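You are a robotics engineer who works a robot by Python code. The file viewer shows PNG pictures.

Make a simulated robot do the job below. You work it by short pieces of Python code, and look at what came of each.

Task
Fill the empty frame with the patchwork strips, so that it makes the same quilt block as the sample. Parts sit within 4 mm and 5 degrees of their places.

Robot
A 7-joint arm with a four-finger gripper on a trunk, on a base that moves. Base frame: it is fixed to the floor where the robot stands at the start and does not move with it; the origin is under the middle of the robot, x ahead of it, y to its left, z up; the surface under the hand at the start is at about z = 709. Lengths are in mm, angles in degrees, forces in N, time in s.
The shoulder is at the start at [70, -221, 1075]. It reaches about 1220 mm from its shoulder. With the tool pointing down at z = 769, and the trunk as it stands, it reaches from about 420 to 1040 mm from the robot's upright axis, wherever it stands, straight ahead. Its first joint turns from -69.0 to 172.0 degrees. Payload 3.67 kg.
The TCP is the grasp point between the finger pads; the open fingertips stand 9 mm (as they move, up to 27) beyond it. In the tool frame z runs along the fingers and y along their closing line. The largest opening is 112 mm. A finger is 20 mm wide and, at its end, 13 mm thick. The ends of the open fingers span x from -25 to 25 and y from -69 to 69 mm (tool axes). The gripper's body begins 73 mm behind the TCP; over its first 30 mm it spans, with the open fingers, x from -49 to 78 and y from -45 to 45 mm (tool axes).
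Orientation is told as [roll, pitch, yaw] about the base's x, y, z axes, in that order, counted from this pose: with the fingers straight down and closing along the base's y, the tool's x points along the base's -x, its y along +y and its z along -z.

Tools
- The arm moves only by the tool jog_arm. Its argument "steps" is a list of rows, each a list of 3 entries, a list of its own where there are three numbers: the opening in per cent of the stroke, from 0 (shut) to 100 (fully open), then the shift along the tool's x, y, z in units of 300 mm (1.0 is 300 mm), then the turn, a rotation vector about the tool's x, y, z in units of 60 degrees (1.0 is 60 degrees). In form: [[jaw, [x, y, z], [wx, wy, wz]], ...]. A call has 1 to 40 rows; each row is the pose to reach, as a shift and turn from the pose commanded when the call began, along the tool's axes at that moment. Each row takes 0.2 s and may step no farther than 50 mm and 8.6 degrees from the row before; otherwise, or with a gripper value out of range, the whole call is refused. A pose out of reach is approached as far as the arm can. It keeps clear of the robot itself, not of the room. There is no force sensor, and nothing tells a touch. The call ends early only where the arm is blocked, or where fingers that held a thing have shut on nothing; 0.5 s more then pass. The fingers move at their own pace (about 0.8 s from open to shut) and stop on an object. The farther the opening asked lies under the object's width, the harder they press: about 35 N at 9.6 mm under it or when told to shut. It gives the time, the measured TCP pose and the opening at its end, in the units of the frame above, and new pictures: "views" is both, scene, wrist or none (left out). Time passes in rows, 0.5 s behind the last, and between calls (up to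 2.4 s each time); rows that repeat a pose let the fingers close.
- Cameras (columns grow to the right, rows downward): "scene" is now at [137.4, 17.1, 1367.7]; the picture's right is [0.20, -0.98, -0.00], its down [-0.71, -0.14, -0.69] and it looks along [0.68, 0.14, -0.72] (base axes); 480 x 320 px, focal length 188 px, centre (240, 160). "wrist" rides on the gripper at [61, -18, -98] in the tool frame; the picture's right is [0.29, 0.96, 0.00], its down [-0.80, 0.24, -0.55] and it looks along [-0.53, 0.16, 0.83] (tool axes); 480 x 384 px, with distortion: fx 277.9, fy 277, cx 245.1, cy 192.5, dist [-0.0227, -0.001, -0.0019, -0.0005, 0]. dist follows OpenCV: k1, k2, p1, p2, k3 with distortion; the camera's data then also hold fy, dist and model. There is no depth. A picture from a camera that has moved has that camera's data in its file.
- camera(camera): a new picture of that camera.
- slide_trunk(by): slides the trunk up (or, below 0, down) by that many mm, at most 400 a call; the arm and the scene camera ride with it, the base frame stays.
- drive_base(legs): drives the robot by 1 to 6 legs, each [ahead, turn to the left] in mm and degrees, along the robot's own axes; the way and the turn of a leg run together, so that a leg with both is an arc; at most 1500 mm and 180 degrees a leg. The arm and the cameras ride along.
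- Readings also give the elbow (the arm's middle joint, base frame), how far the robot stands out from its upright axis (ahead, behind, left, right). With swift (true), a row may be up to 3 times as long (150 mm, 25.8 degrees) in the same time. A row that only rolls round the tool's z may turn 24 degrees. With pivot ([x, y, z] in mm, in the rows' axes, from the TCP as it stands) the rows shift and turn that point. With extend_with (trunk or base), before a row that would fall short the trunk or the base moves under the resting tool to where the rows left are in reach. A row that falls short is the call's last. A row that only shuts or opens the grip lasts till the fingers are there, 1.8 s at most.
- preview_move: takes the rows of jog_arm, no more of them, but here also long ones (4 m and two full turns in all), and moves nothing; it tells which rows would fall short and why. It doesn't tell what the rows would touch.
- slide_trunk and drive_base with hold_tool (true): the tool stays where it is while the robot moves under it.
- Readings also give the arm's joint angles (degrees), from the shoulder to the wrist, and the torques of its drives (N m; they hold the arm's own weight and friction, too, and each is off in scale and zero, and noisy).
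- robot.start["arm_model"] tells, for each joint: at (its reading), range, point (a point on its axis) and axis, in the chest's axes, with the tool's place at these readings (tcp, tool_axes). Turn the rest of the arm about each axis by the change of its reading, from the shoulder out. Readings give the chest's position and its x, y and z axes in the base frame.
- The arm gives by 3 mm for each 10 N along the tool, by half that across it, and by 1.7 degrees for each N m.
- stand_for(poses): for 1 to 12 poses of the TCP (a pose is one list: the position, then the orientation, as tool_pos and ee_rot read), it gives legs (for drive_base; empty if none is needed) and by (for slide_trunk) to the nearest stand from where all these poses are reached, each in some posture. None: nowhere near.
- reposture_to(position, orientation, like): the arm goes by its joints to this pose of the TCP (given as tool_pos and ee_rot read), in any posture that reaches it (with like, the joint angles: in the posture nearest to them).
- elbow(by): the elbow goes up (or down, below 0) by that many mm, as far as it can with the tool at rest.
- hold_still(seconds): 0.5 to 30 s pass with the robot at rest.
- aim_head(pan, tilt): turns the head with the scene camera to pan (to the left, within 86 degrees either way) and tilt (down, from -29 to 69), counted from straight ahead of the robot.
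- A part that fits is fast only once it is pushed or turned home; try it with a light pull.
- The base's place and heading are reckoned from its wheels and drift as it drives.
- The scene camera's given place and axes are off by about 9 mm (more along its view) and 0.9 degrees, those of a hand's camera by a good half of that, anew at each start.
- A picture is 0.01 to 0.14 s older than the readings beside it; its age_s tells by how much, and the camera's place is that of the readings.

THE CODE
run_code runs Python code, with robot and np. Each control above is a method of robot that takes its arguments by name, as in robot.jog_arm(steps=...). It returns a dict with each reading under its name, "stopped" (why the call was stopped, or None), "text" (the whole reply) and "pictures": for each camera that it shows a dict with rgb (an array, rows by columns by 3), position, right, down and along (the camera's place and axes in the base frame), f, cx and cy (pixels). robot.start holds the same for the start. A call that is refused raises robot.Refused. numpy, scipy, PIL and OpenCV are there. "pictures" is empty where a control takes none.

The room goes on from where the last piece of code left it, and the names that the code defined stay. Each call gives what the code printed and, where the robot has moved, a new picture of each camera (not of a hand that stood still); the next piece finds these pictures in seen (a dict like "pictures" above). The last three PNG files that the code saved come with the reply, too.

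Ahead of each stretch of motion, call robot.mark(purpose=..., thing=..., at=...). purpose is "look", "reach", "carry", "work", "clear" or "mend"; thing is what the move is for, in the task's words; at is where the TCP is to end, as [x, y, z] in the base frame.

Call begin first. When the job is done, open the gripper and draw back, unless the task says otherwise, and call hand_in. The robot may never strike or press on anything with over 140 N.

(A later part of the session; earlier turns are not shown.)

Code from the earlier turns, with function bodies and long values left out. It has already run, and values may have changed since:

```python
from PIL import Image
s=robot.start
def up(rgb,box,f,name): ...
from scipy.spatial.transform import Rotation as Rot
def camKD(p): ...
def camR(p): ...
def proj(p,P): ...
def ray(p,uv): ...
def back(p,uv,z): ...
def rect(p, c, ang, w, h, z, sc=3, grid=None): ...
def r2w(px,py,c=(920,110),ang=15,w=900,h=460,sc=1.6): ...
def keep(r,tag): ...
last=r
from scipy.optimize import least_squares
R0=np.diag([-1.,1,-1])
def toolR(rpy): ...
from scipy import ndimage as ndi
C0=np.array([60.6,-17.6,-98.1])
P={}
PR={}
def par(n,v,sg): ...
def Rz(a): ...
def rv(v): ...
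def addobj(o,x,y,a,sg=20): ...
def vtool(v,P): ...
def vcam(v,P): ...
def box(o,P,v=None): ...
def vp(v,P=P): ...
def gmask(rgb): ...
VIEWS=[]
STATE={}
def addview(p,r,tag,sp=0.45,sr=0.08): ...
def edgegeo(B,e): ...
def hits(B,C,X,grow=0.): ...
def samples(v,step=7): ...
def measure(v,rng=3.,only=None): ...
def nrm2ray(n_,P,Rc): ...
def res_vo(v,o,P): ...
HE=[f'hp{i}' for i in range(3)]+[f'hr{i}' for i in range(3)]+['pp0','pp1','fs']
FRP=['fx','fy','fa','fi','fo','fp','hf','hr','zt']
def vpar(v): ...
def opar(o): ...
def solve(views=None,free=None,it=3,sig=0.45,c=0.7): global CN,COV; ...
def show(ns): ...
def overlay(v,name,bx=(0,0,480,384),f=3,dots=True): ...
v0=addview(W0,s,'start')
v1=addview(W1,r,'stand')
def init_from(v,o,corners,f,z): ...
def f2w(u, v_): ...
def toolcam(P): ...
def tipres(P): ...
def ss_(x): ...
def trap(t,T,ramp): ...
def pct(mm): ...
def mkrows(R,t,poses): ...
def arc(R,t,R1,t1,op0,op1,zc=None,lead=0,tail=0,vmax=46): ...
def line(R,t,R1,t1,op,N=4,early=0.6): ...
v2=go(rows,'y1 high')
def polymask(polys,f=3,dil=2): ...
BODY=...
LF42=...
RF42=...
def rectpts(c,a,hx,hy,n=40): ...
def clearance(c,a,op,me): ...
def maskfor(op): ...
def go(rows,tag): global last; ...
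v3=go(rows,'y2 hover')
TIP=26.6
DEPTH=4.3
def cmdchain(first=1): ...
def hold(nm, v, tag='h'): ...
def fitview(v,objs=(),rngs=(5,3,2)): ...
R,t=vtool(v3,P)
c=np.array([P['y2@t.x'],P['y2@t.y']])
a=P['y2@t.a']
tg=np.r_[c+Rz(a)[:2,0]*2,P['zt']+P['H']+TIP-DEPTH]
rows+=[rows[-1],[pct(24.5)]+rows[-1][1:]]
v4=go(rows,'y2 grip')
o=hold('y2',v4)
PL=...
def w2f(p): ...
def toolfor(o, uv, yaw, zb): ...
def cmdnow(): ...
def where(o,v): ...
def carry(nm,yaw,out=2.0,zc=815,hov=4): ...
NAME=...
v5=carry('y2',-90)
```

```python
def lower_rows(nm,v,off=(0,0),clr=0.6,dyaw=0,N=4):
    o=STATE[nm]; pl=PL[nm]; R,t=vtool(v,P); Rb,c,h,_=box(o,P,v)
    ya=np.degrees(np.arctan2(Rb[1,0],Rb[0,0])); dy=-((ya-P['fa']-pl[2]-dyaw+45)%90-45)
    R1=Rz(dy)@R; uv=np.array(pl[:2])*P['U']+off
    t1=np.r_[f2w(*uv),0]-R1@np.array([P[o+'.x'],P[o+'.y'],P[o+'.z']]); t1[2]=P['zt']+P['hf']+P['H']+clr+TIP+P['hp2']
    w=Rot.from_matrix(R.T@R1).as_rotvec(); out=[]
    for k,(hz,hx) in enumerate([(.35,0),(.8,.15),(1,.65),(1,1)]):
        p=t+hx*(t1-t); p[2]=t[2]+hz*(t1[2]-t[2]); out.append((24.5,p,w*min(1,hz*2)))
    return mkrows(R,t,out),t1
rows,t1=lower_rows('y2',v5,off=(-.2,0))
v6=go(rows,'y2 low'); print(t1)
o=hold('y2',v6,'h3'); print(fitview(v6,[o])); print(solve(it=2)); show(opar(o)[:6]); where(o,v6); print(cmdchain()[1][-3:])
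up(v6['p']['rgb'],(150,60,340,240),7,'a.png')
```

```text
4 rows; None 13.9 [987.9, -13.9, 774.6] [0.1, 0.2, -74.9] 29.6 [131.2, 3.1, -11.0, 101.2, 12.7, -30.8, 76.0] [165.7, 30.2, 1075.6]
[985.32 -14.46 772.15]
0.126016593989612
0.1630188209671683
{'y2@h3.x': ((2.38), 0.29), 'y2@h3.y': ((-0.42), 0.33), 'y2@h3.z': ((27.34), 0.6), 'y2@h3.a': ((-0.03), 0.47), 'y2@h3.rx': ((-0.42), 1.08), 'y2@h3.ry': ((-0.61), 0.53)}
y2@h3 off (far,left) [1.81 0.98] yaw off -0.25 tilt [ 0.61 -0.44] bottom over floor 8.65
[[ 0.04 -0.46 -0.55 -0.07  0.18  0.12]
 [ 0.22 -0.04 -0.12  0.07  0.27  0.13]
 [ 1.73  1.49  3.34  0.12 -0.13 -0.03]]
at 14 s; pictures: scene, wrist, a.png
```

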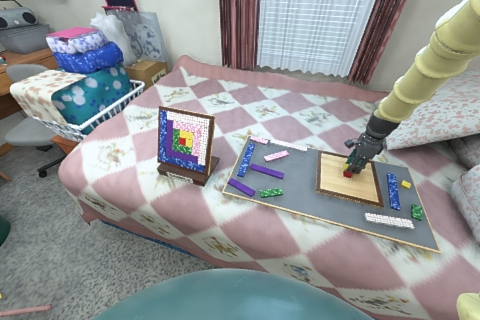

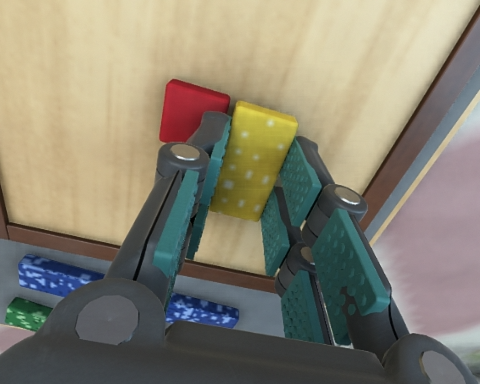

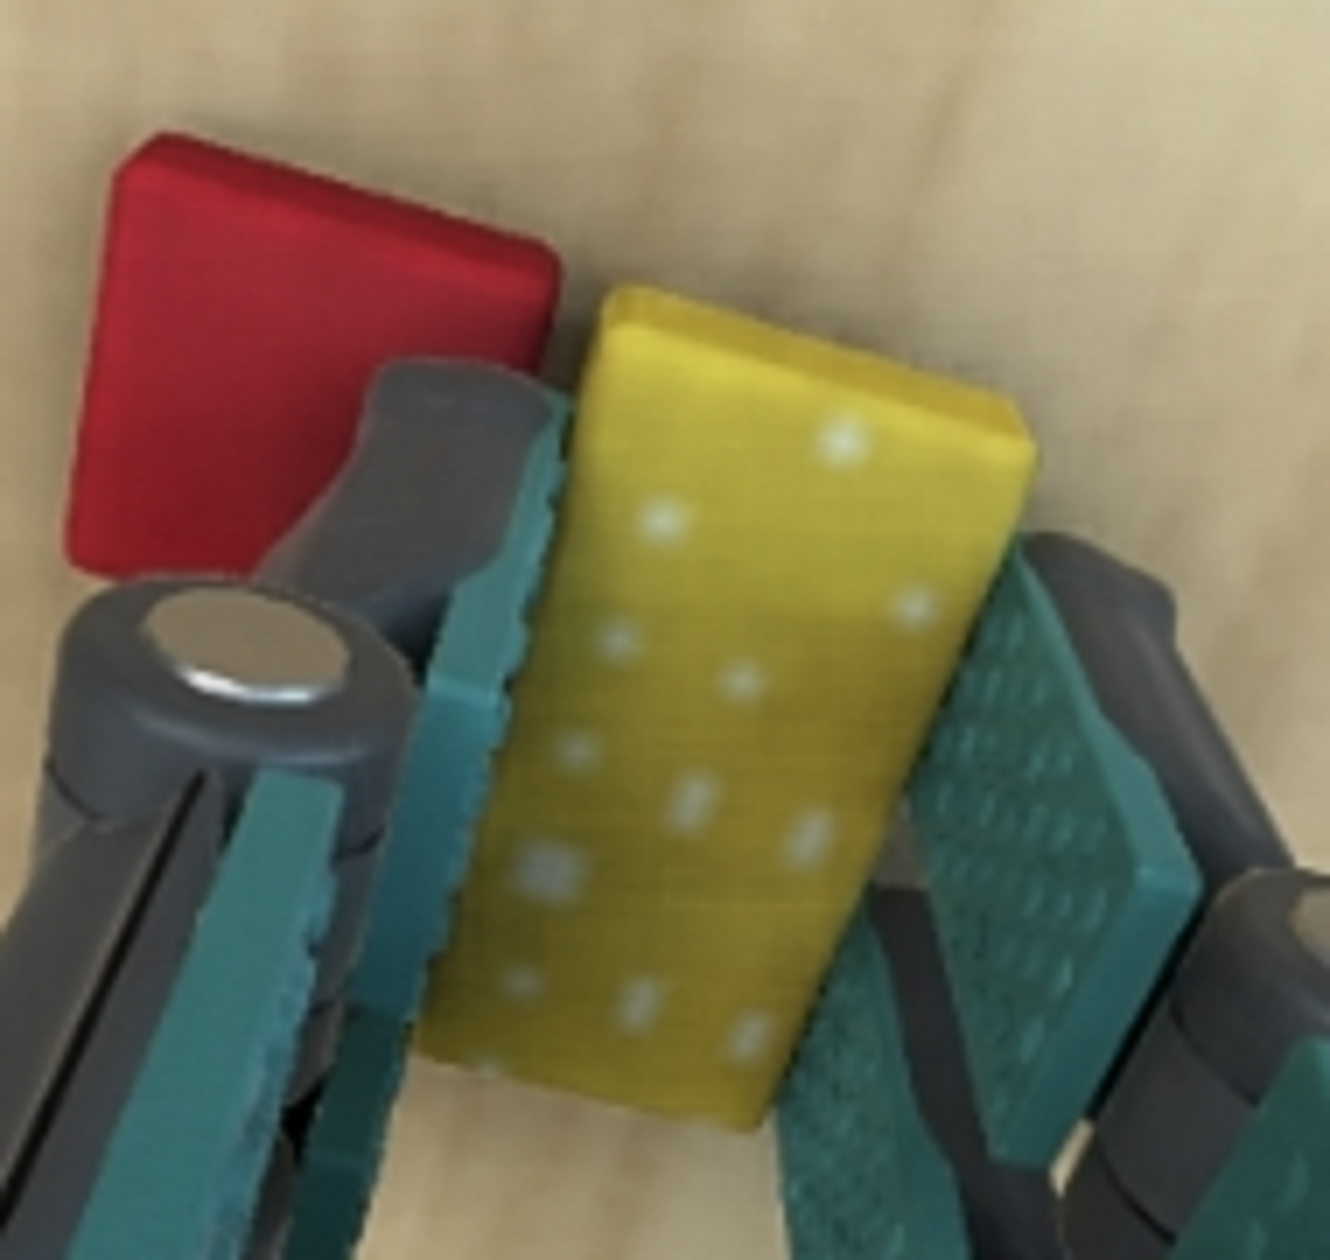

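```python
print(seen['wrist']['position'],v6['p']['position'],seen['wrist']['age_s'],v6['p']['age_s'])
for v in VIEWS[2:]: print(v['tag'],v['r']['joint torques'],v['r']['time_s'])
print(last['text'])
up(seen['wrist']['rgb'],(150,60,340,240),7,'a.png')
d=abs(seen['wrist']['rgb'].astype(int)-v6['p']['rgb']).astype(np.uint8); Image.fromarray(np.clip(d*4.,0,255).astype(np.uint8)).resize((960,768)).save('b.png')
```

```text
[951.8  42.1 873.4] [951.8  42.1 873.4] 0.104 0.104
y1 high [42.7, -17.63, 3.08, -6.68, -0.43, -0.74, -0.25] 5.4
y2 hover [47.06, -15.94, 5.7, -6.93, -0.24, -0.91, -0.24] 7.6
y2 grip [46.86, -14.51, 5.83, -7.01, -0.35, -0.77, -0.28] 9.0
y2 over place [47.37, -2.06, -2.41, -5.4, -0.33, -0.74, -0.3] 13.0
y2 low [40.87, -2.37, -1.74, -0.29, -0.38, -1.78, -0.26] 13.9
time_s: 13.9
tool_pos: [987.9, -13.9, 774.6]
ee_rot: [0.1, 0.2, -74.9]
opening: 29.6
joint angles: [131.2, 3.1, -11.0, 101.2, 12.7, -30.8, 76.0]
joint torques: [40.87, -2.37, -1.74, -0.29, -0.38, -1.78, -0.26]
elbow: [709.2, -26.6, 1390.1]
joints allow a turn about the tool's z of: [130.0, -310.0]
trunk travel left (down, up): [-523.0, 317.0]
robot x, y, heading: [167.0, 29.6, 21.3]
stands out: [814.0, 280.0, 300.0, 405.0]
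chest position: [165.7, 30.2, 1075.6]
chest axes: [[0.9296, 0.3685, -0.0002], [-0.3685, 0.9296, 0.0005], [0.0004, -0.0004, 1.0]]
head pan, tilt: [11.3, 46.4]
at 14 s; pictures: a.png, b.png
```

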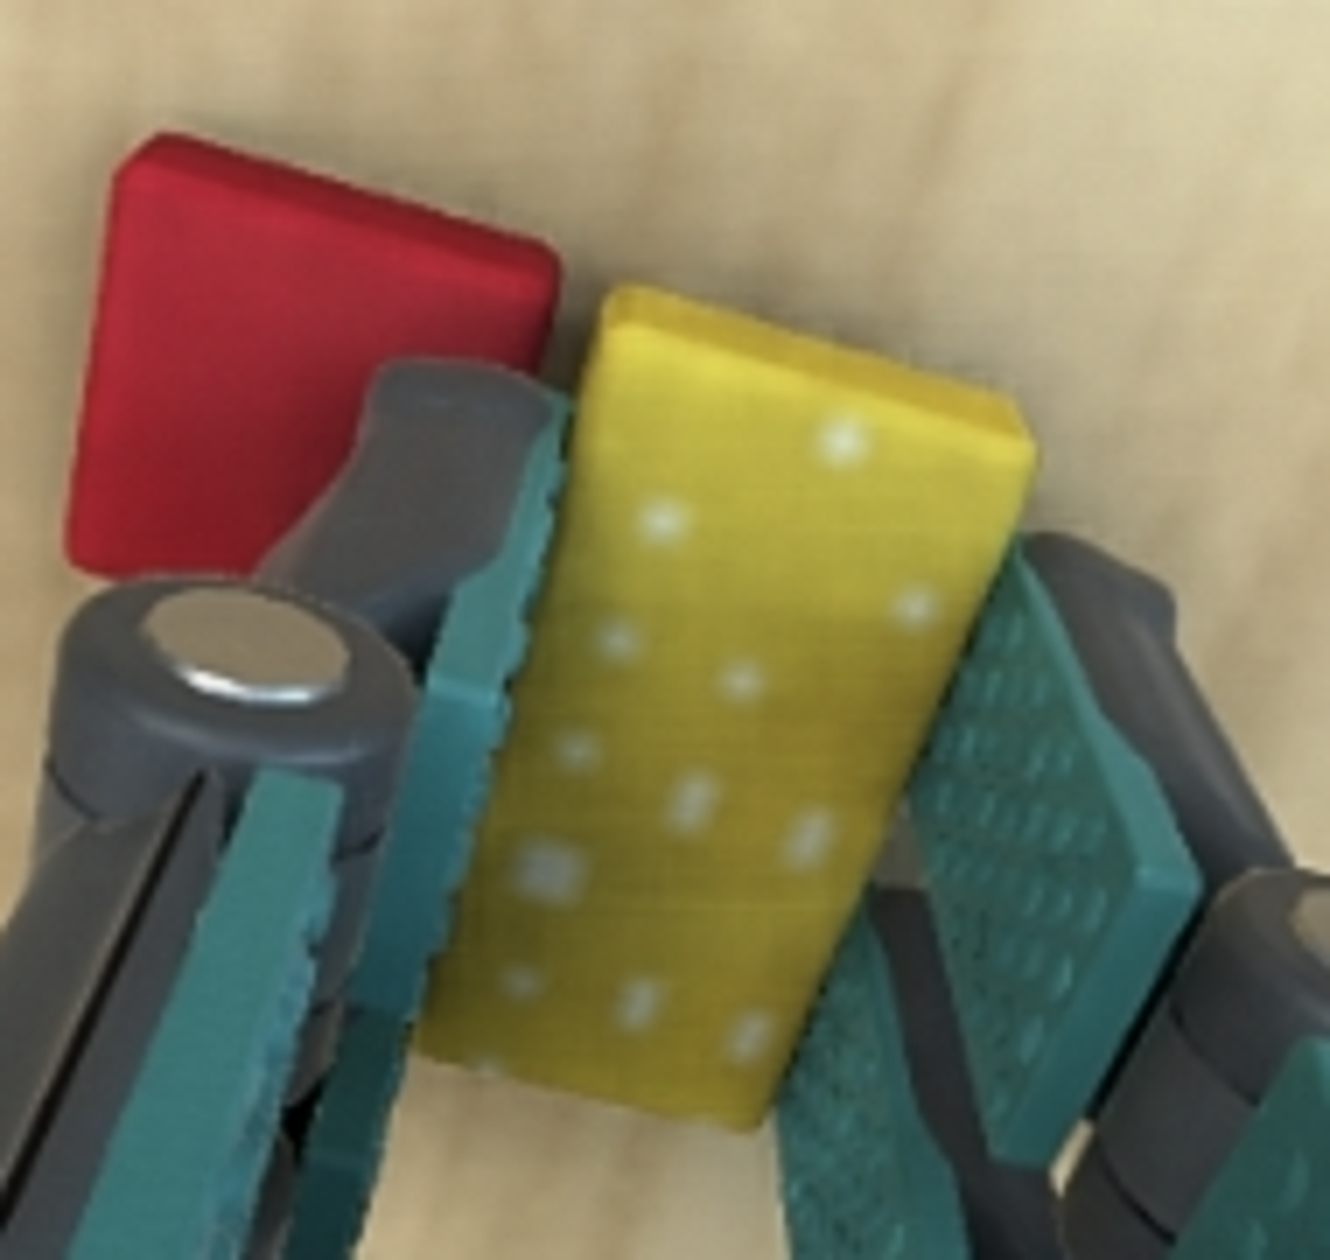

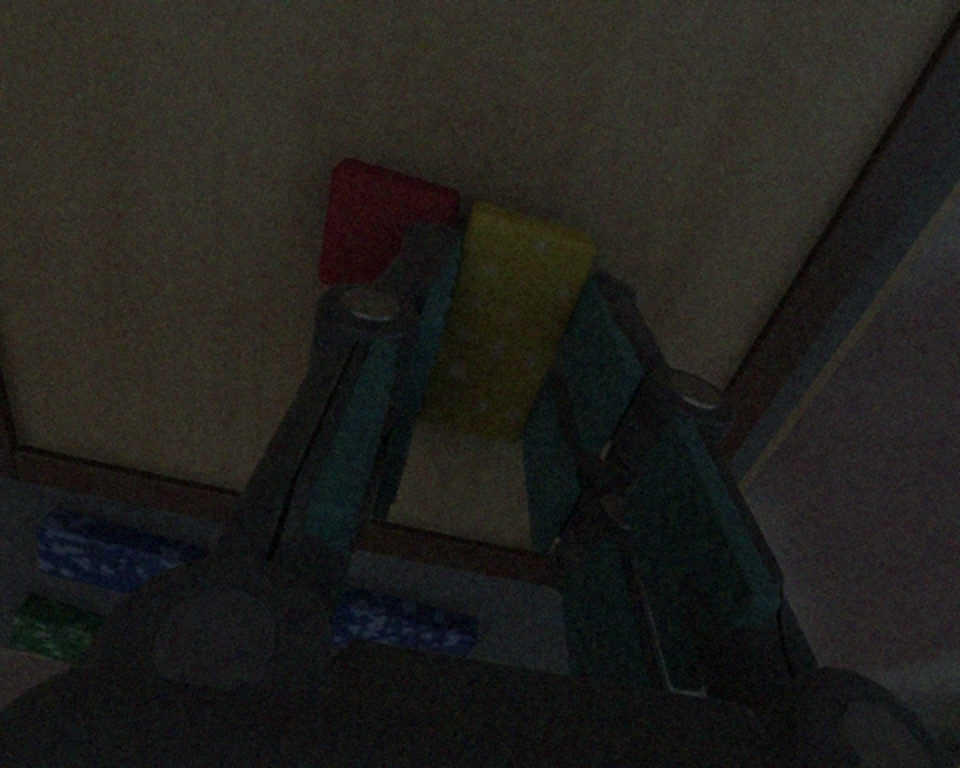

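```python
_box0=box
par('red@f.dw',0,1.5);par('red@f.dh',0,4);par('red@f.dr',0,1)
def box(o,P,v=None):
    B=_box0(o,P,v)
    if o=='red@f': return B[0],B[1]+[0,0,P[o+'.dh']/2],B[2]+np.array([P[o+'.dw'],P[o+'.dw'],P[o+'.dh']])/2,B[3]+P[o+'.dr']
    return B
for rng in (2.5,2):
    for v in VIEWS: measure(v,rng)
    print(solve())
show(HE+FRP+['U','g','H','rb']+opar('red@f')[:6]); where('y2@h3',v6); print(vtool(v6,P)[1])
AM=s['arm_model']
def fk(q):
    R=np.eye(3);t=np.zeros(3);ax=[];pt=[]
    for i in range(7):
        a=np.array(AM['axis'][i]);p=np.array(AM['point'][i]); ax.append(R@a);pt.append(R@p+t)
        Ri=rv(a*(q[i]-AM['at'][i])); t=t+R@(p-Ri@p); R=R@Ri
    return np.array(ax),np.array(pt),R@np.array(AM['tcp'])+t
def force(r0,r1):
    ax,pt,tcp=fk(r1['joint angles']); J=np.cross(ax,(tcp+[0,0,-28]-pt)/1000)
    w=1/np.array([.5,.5,.3,.3,.07,.07,.07])
    dt=np.array(r1['joint torques'])-r0['joint torques']; f=np.linalg.lstsq(J*w[:,None],-dt*w,rcond=None)[0]
    return Rz(21.6-P['fa'])@f
print('force (far,left,up)',force(v5['r'],v6['r']),force(v3['r'],v4['r']))
overlay(v0,'a.png',(225,260,275,305),20); overlay(v1,'b.png',(15,78,70,130),18)
up(v6['p']['rgb'],(190,95,325,180),12,'c.png')
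```

```text
0.15594998653584444
0.15394617579103564
{'hp0': ((5.15), 0.37), 'hp1': ((-2.57), 0.28), 'hp2': ((-0.05), 0.58), 'hr0': ((0.58), 0.06), 'hr1': ((0.3), 0.08), 'hr2': ((0.0), 0.08), 'pp0': ((-0.51), 0.28), 'pp1': ((-0.47), 0.28), 'fs': ((-0.0), 0.0), 'fx': ((951.4), 0.3), 'fy': ((-5.37), 0.29), 'fa': ((15.34), 0.09), 'fi': ((105.48), 0.15), 'fo': ((119.44), 0.16), 'fp': ((119.71), 0.24), 'hf': ((11.93), 0.21), 'hr': ((3.27), 0.11), 'zt': ((722.11), 0.58), 'U': ((29.91), 0.06), 'g': ((0.47), 0.14), 'H': ((10.6), 0.2), 'rb': ((1.02), 0.23), 'red@f.x': ((951.36), 0.33), 'red@f.y': ((-5.58), 0.31), 'red@f.a': ((15.35), 0.34), 'red@f.dw': ((-0.18), 0.26), 'red@f.dh': ((0.91), 0.44), 'red@f.dr': ((0.84), 0.49)}
y2@h3 off (far,left) [1.76 0.83] yaw off -0.28 tilt [ 0.65 -0.39] bottom over floor 8.56
[986.67 -12.87 775.32]
force (far,left,up) [ 4.25 -0.66  7.79] [-0.54  0.47  0.82]
at 14 s; pictures: a.png, b.png, c.png
```

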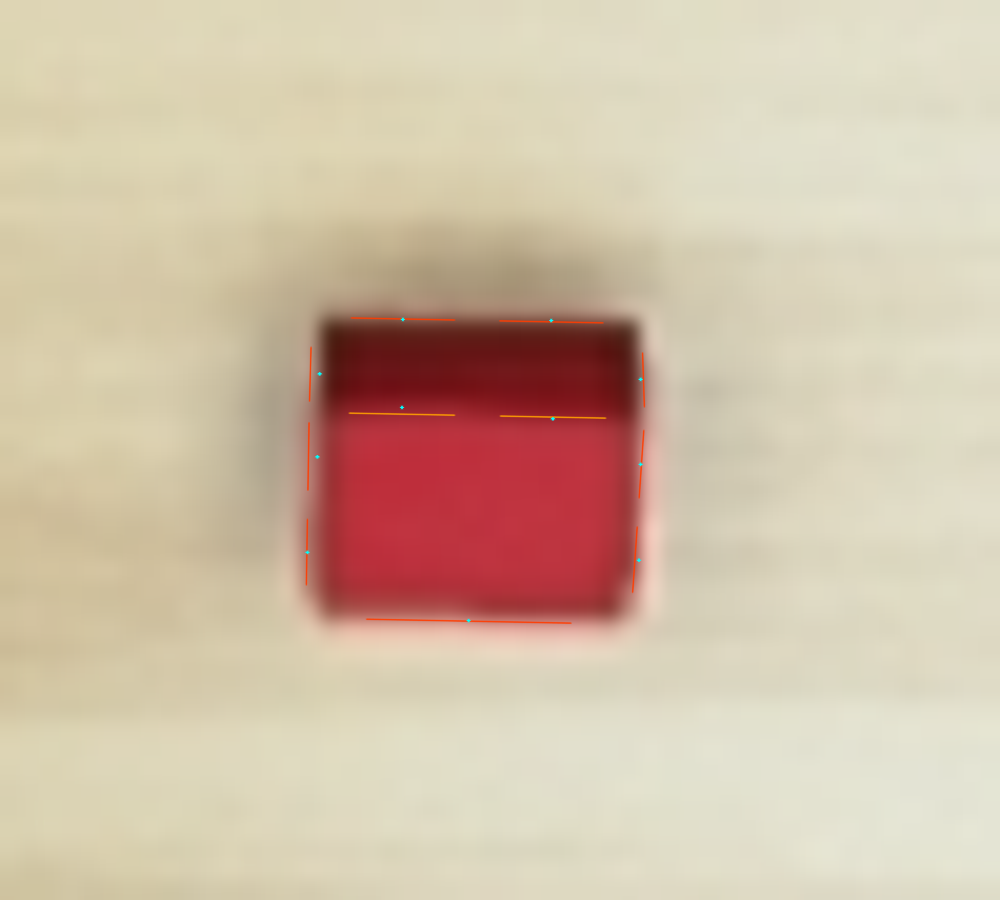

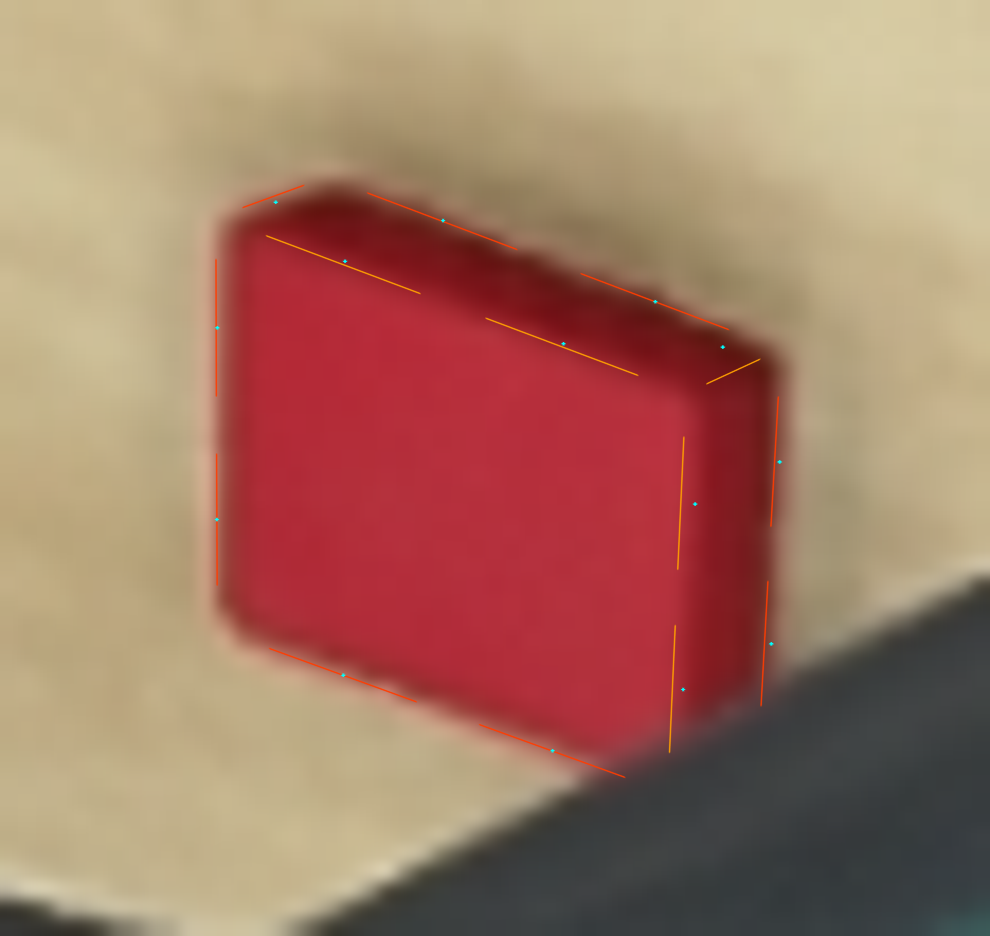

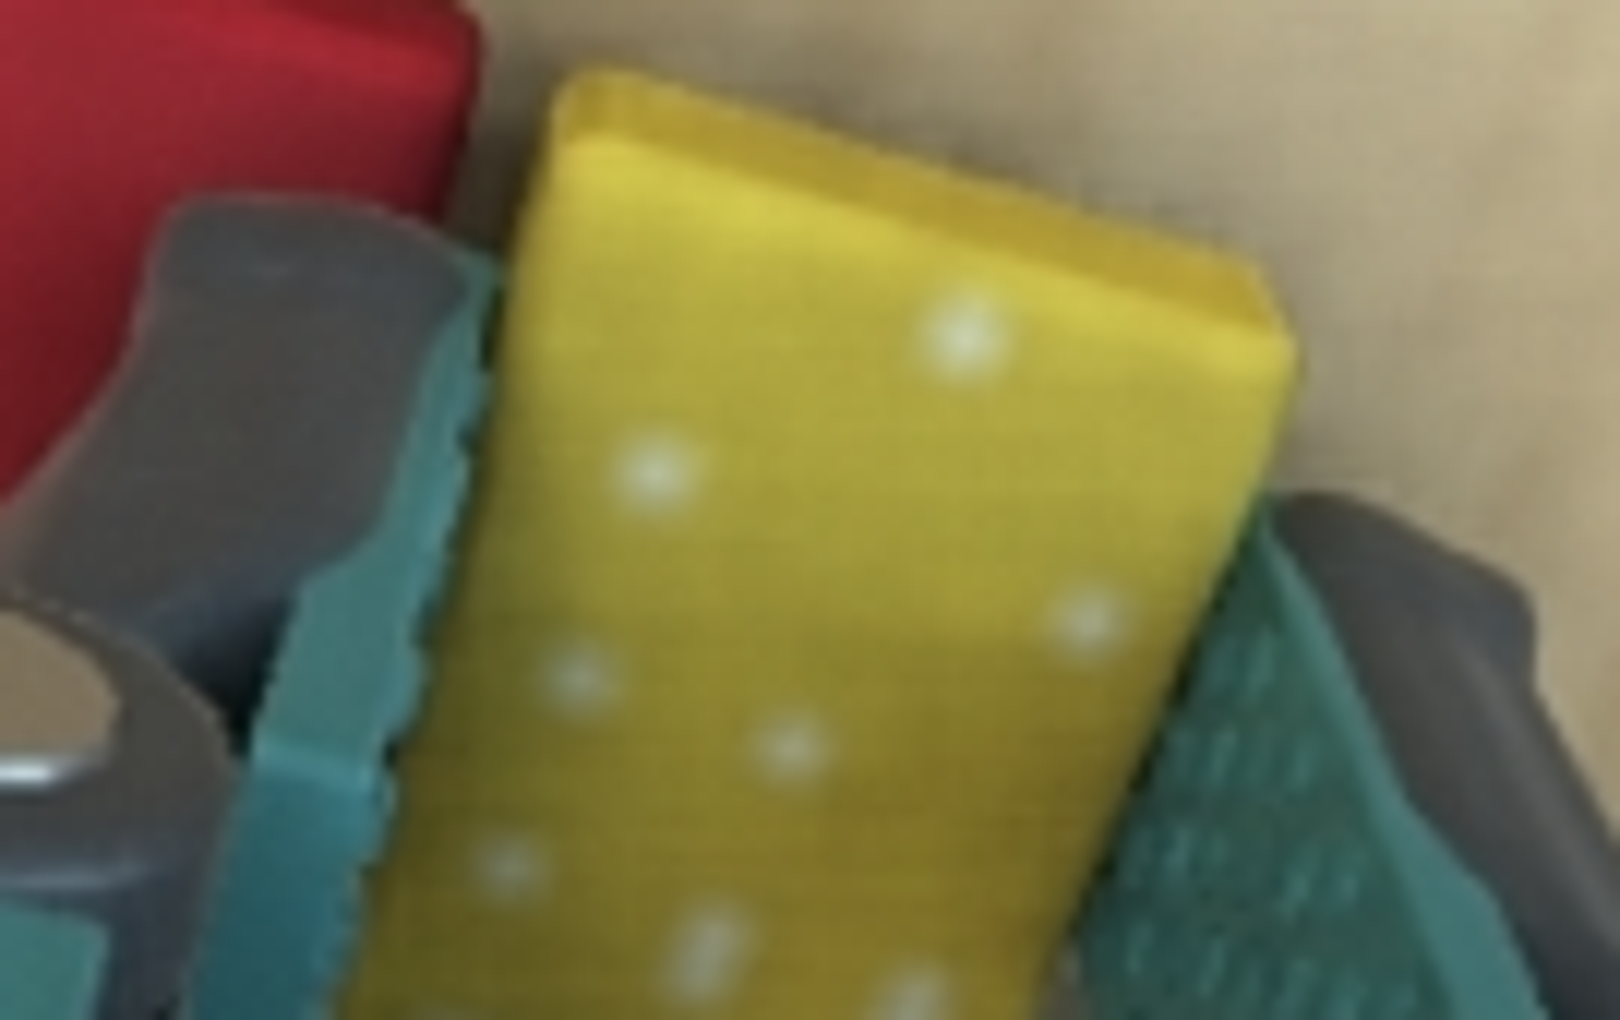

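```python
v6['contact']=True
def cmdchain(first=1):
    def chain(x):
        R,t=vtool(VIEWS[first],P); R=rv(x[3:])@R; t=t+x[:3]; out=[(R,t)]
        for v in VIEWS[first+1:]:
            rw=v['rows'][-1]; t=t+R@np.array(rw[1])*300; R=R@rv(np.array(rw[2])*60); out.append((R,t))
        return out
    VT=[vtool(v,P) for v in VIEWS[first:]]
    def err(x): return np.array([np.r_[a[1]-t,np.degrees(Rot.from_matrix(a[0]@R.T).as_rotvec())] for a,(R,t) in zip(VT,chain(x))])
    w=np.array([0. if v.get('contact') else 1. for v in VIEWS[first:]])[:,None]
    x=least_squares(lambda x:(err(x)*[1,1,1,4,4,4]*w).ravel(),np.zeros(6)).x
    return chain(x),err(x)
ZTOUCH=vtool(v6,P)[1][2]-P['zt']-P['hf']; print(ZTOUCH)
ch,er=cmdchain(); print(er)
R,t=ch[-1]; t=t+er[-2][:3]; R=rv(er[-2][3:])@R   # where the hand would be without the touch
o=STATE['y2']; t1=np.r_[f2w(P['U']-.1,-.5*P['U']-.1),0]-R@np.array([P[o+'.x'],P[o+'.y'],P[o+'.z']]); t1[2]=P['zt']+P['hf']+ZTOUCH+.6
print(t,t1)
z3=np.zeros(3)
rows=mkrows(R,t,[(24.5,t1,z3),(24.5,t1,z3),(38,t1,z3)])
v7=go(rows,'y2 let go')
def laid(nm,v,tag='f'):
    o=f'{nm}@{tag}'; pl=PL[nm]; q=f2w(pl[0]*P['U'],pl[1]*P['U']); addobj(o,q[0],q[1],P['fa']+pl[2],3)
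    v['objs']=[o if x==STATE[nm] else x for x in v['objs']]; STATE[nm]=o
    print(fitview(v,[o],(4,3,2)),solve(it=2)); where(o,v); return o
laid('y2',v7); print(cmdchain()[1][-3:]); print(force(v5['r'],v7['r']))
overlay(v7,'a.png',(140,60,340,240),7)
```

```text
41.27315393727734
[[-0.39 -0.08 -0.51  0.01 -0.16 -0.02]
 [-0.9   0.5  -0.43 -0.07  0.01 -0.16]
 [ 0.32 -0.62  0.29 -0.02  0.04  0.05]
 [ 0.37 -0.14  0.07  0.01  0.14  0.08]
 [ 0.6   0.34  0.58  0.15  0.22  0.1 ]
 [ 2.15  1.82  4.01  0.21 -0.18 -0.07]]
[985.12 -14.34 771.89] [985.32 -14.22 775.92]
3 rows; None 14.8 [983.0, -13.8, 775.9] [0.2, 0.1, -74.8] 37.9 [131.5, 2.8, -11.0, 101.7, 12.7, -30.6, 76.0] [165.5, 30.3, 1075.4]
0.13064940780562978 0.15156406986437118
y2@f off (far,left) [-0.93 -1.14] yaw off -0.07 tilt [0. 0.] bottom over floor 0.0
[[ 0.76  0.02  0.39  0.14  0.22  0.1 ]
 [ 2.31  1.5   3.82  0.2  -0.17 -0.08]
 [-1.26  1.41  0.63  0.08 -0.11  0.01]]
[ 0.47  0.2  -1.24]
at 15 s; pictures: scene, wrist, a.png
```

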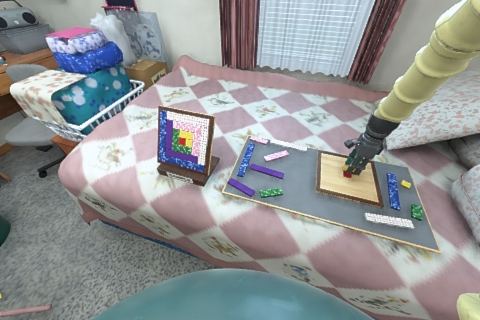

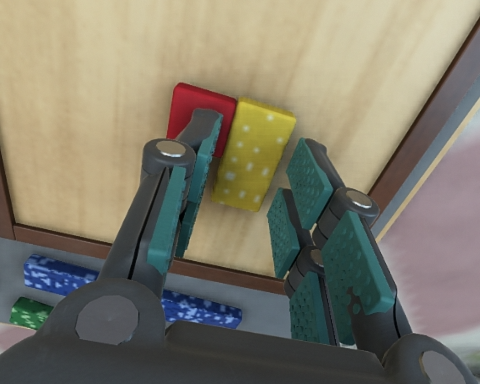

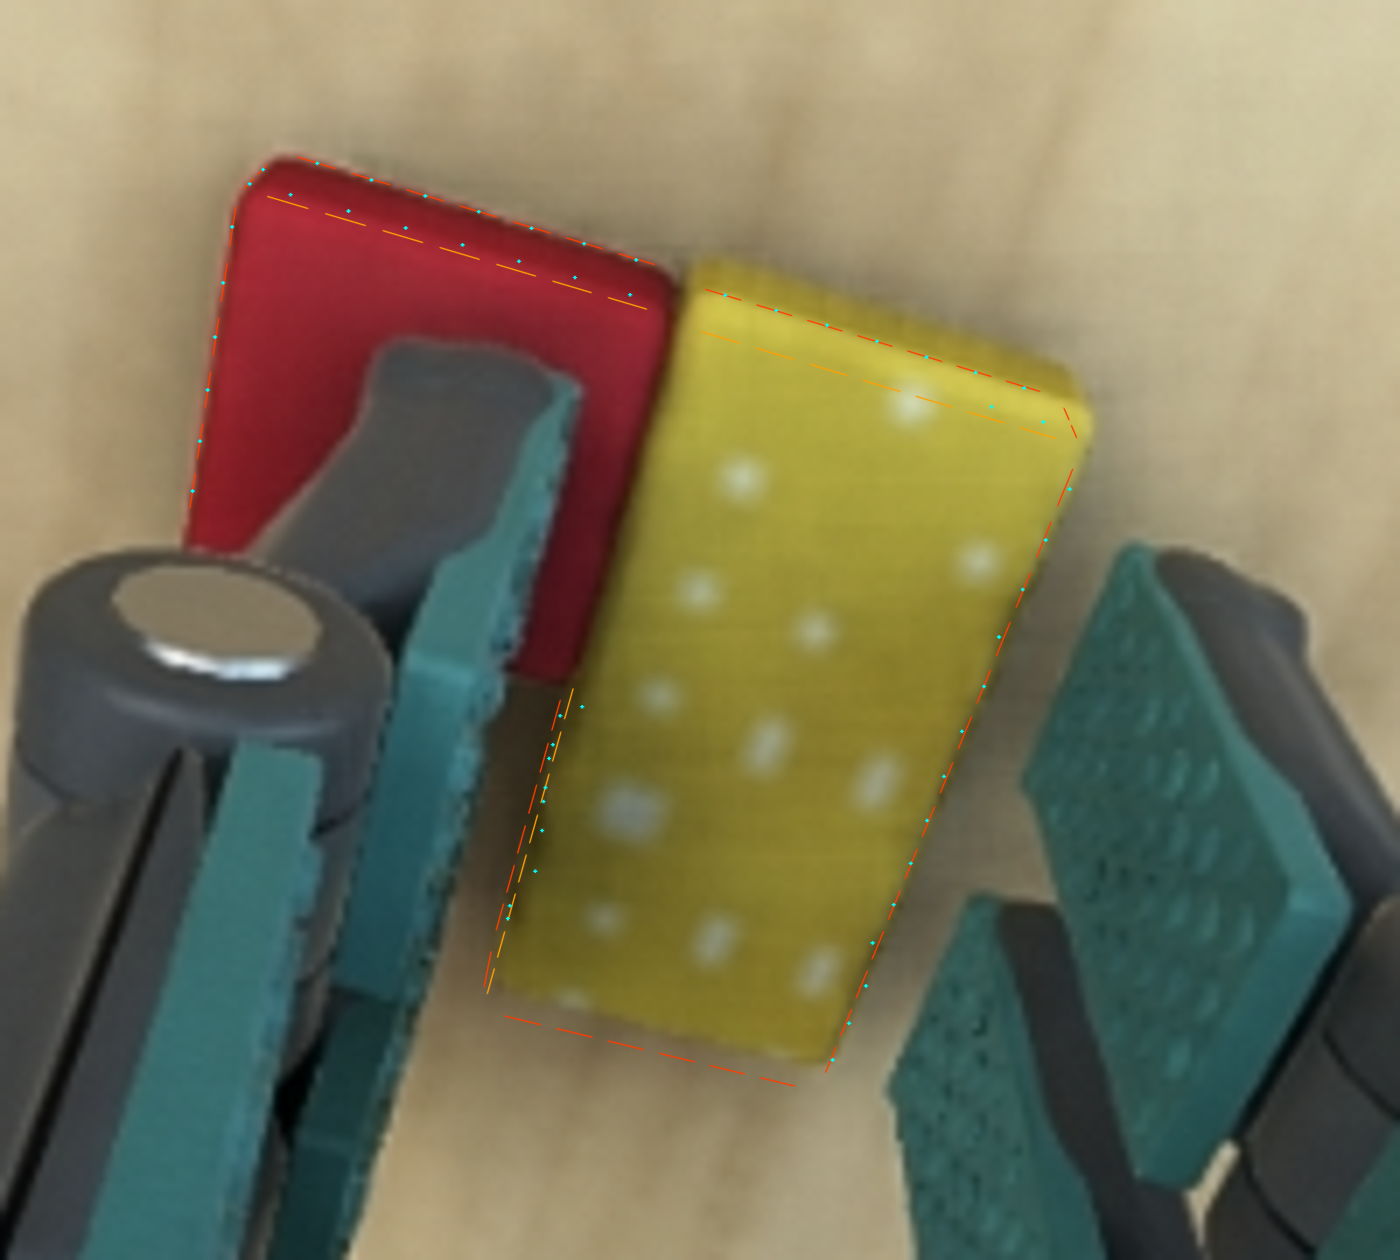

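```python
def coarse(v,o,ra=4,rc=3):
    S=[x for x in samples(v,4) if x[0]==o]
    if not S: return
    q=vp(v); X=np.array([x[8] for x in S]); N=np.array([x[6] for x in S]); Rb=box(o,P,v)[0]; best=(-1,0,0)
    def I(u): return np.stack([ndi.map_coordinates(v['img'][...,c],[u[:,1],u[:,0]],order=1,mode='nearest') for c in range(3)],-1)
    for a in np.arange(-ra,ra+.01,.25):
        for b in np.arange(-rc,rc+.01,.25):
            u=proj(q,X+a*Rb[:,0]+b*Rb[:,1]); sc_=np.sqrt(np.minimum(np.linalg.norm(I(u+N*.9)-I(u-N*.9),axis=1),50)).sum()-.02*(a*a+b*b)
            if sc_>best[0]: best=(sc_,a,b)
    d=best[1]*Rb[:,0]+best[2]*Rb[:,1]
    if '@h' in o: d=vtool(v,P)[0].T@d
    P[o+'.x']+=d[0];P[o+'.y']+=d[1]; return best[1:]
print(coarse(v7,'y2@f')); print(fitview(v7,['y2@f'],(2,2)),solve(it=2)); where('y2@f',v7)
def probe(v,o):
    # pose of a thing from this one picture alone (the model is left as it is)
    sv=dict(P); ob=v['obs'].get(o); ns=[o+'.x',o+'.y',o+'.a']; pr={k:PR[k] for k in ns}
    for k in ns: PR[k]=(P[k],2.)
    v['obs'].pop(o,None); solve([v],vpar(v)); coarse(v,o,2.5,2.5)
    for rng in (2,2): measure(v,rng,[o]); solve([v],ns)
    where(o,v); print('   sd',np.sqrt(np.diag(COV)).round(2)); P.update(sv); PR.update(pr); v['obs'].pop(o,None)
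    if ob: v['obs'][o]=ob
for v in (v5,v6,v7): probe(v,'red@f')
print(cmdchain()[1]); 
for v in VIEWS[1:]: print(v['tag'],np.array(v['r']['tool_pos'])-vtool(v,P)[1], v['p']['position']-v['R']@C0-vtool(v,P)[1])
overlay(v7,'a.png',(140,60,340,240),7)
```

```text
(np.float64(2.5), np.float64(-0.25))
0.14951502913947234 0.15369490454244147
y2@f off (far,left) [-0.94  1.43] yaw off 0.04 tilt [0. 0.] bottom over floor -0.0
red@f off (far,left) [-0.12 -0.35] yaw off 0.11 tilt [0. 0.] bottom over floor -0.0
   sd [0.07 0.1  0.45]
red@f off (far,left) [-0.11 -0.26] yaw off -0.0 tilt [0. 0.] bottom over floor -0.0
   sd [0.07 0.1  0.45]
red@f off (far,left) [-0.2  -0.26] yaw off 0.14 tilt [0. 0.] bottom over floor -0.0
   sd [0.08 0.11 0.54]
[[-0.06 -0.24 -0.73 -0.01 -0.14 -0.04]
 [-0.65  0.18 -0.46 -0.1   0.02 -0.17]
 [ 0.59 -0.92  0.2  -0.05  0.05  0.04]
 [ 0.63 -0.45 -0.02 -0.02  0.15  0.08]
 [ 0.76  0.02  0.39  0.14  0.22  0.1 ]
 [ 2.3   1.5   3.82  0.2  -0.17 -0.08]
 [-1.26  1.4   0.62  0.08 -0.11  0.01]]
stand [ 0.45 -0.07 -0.38] [-0.28  0.33 -0.28]
y1 high [ 0.4  -0.02 -0.62] [-0.16  1.35  0.72]
y2 hover [ 0.83 -0.87 -0.09] [-0.22 -0.34  0.8 ]
y2 grip [1.07 0.43 1.  ] [-0.62 -0.1   0.51]
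y2 over place [ 0.81 -0.86  0.12] [-1.09 -0.22 -0.81]
y2 low [ 1.38 -1.01 -0.65] [-1.83  1.47 -0.13]
y2 let go [-0.14 -0.95 -0.18] [-0.7   0.87 -0.28]
at 15 s; pictures: a.png
```

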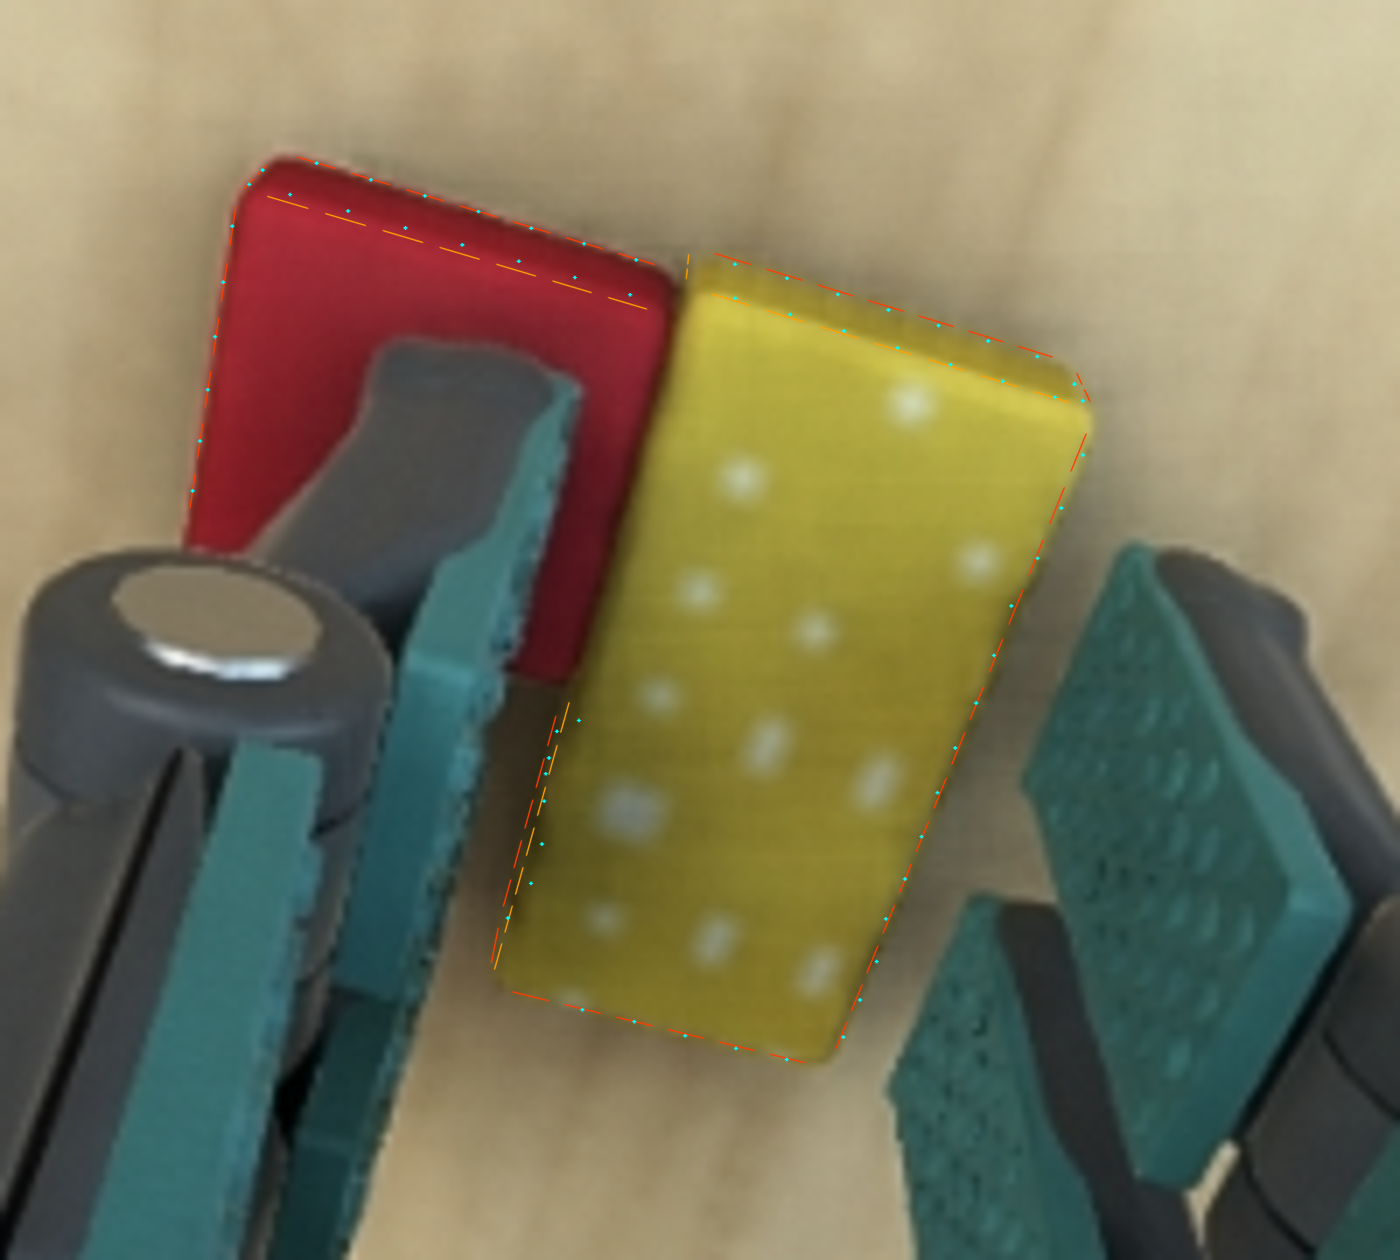

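```python
DEPTH=3.7
def gripose(nm,near,off=0.):
    o=STATE[nm]; a=P[o+'.a']; st=90 if nm=='y1' else 180; a=a+st*round((near-a)/st)
    c=np.array([P[o+'.x'],P[o+'.y']])+Rz(a)[:2,0]*off+Rz(a)[:2,1]*0.3
    return a,np.r_[c,P['zt']+P['H']+TIP-DEPTH]
def inhand(o,v):
    R,t=vtool(v,P); Rb,c,h,_=box(o,P,v); e=Rot.from_matrix(R0@R.T@Rb).as_euler('xyz',degrees=True); q=R.T@(c-t)
    print(o,'in tool',q.round(2),'yaw',round((e[2]+45)%90-45,2),'pad depth',round(TIP-q[2]+h[2],2))
def reach(nm,near,off=0.,zc=805,above=0.,op=38):
    a,tg=gripose(nm,near,off); print(a,tg,clearance(tg,a,op,STATE[nm]))
    R,t=cmdnow(); rows=arc(R,t,toolR([0,0,a]),tg+[0,0,above],38,op,zc=zc,lead=1,tail=2 if above==0 else 1)
    pv=robot.preview_move(steps=rows)['text']
    if 'every row' not in pv: print(pv); return
    robot.mark(purpose='reach',thing=NAME[nm],at=tg.tolist())
    v=go(rows,nm+' reach'); o=STATE[nm]
    print(coarse(v,o)); print(fitview(v,[o],(3,2,2)),solve(it=2)); inhand(o,v); print(cmdchain()[1][-3:])
    overlay(v,'a.png',(100,0,440,280),4); return v
overlay(v7,'b.png',(0,230,260,384),6)
show(opar('g2@t')[:3]+opar('y1@t')[:3])
v8=reach('y1',-100,off=4)
```

```text
{'g2@t.x': ((922.02), None), 'g2@t.y': ((-280.14), None), 'g2@t.a': ((-6.0), None), 'y1@t.x': ((1036.1), None), 'y1@t.y': ((-218.54), None), 'y1@t.a': ((-10.14), None)}
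-100.14372927964828 [1035.69 -222.53  755.48] {'b6@t': 4.8}
12 rows; None 17.5 [1035.9, -222.3, 755.5] [-0.2, 0.1, -100.0] 37.9 [128.4, 15.7, -22.8, 94.3, 15.5, -34.0, 82.3] [166.2, 31.4, 1074.9]
(np.float64(-0.75), np.float64(0.25))
0.5258707188686004 0.16565339439857624
y1@t in tool [ 3.12 -0.73 28.8 ] yaw -0.21 pad depth 3.07
[[ 2.26  1.35  3.71  0.19 -0.19 -0.09]
 [-1.31  1.26  0.51  0.08 -0.13 -0.01]
 [ 0.43  0.72  0.57  0.13  0.15  0.14]]
at 18 s; pictures: scene, wrist, b.png, a.png
```

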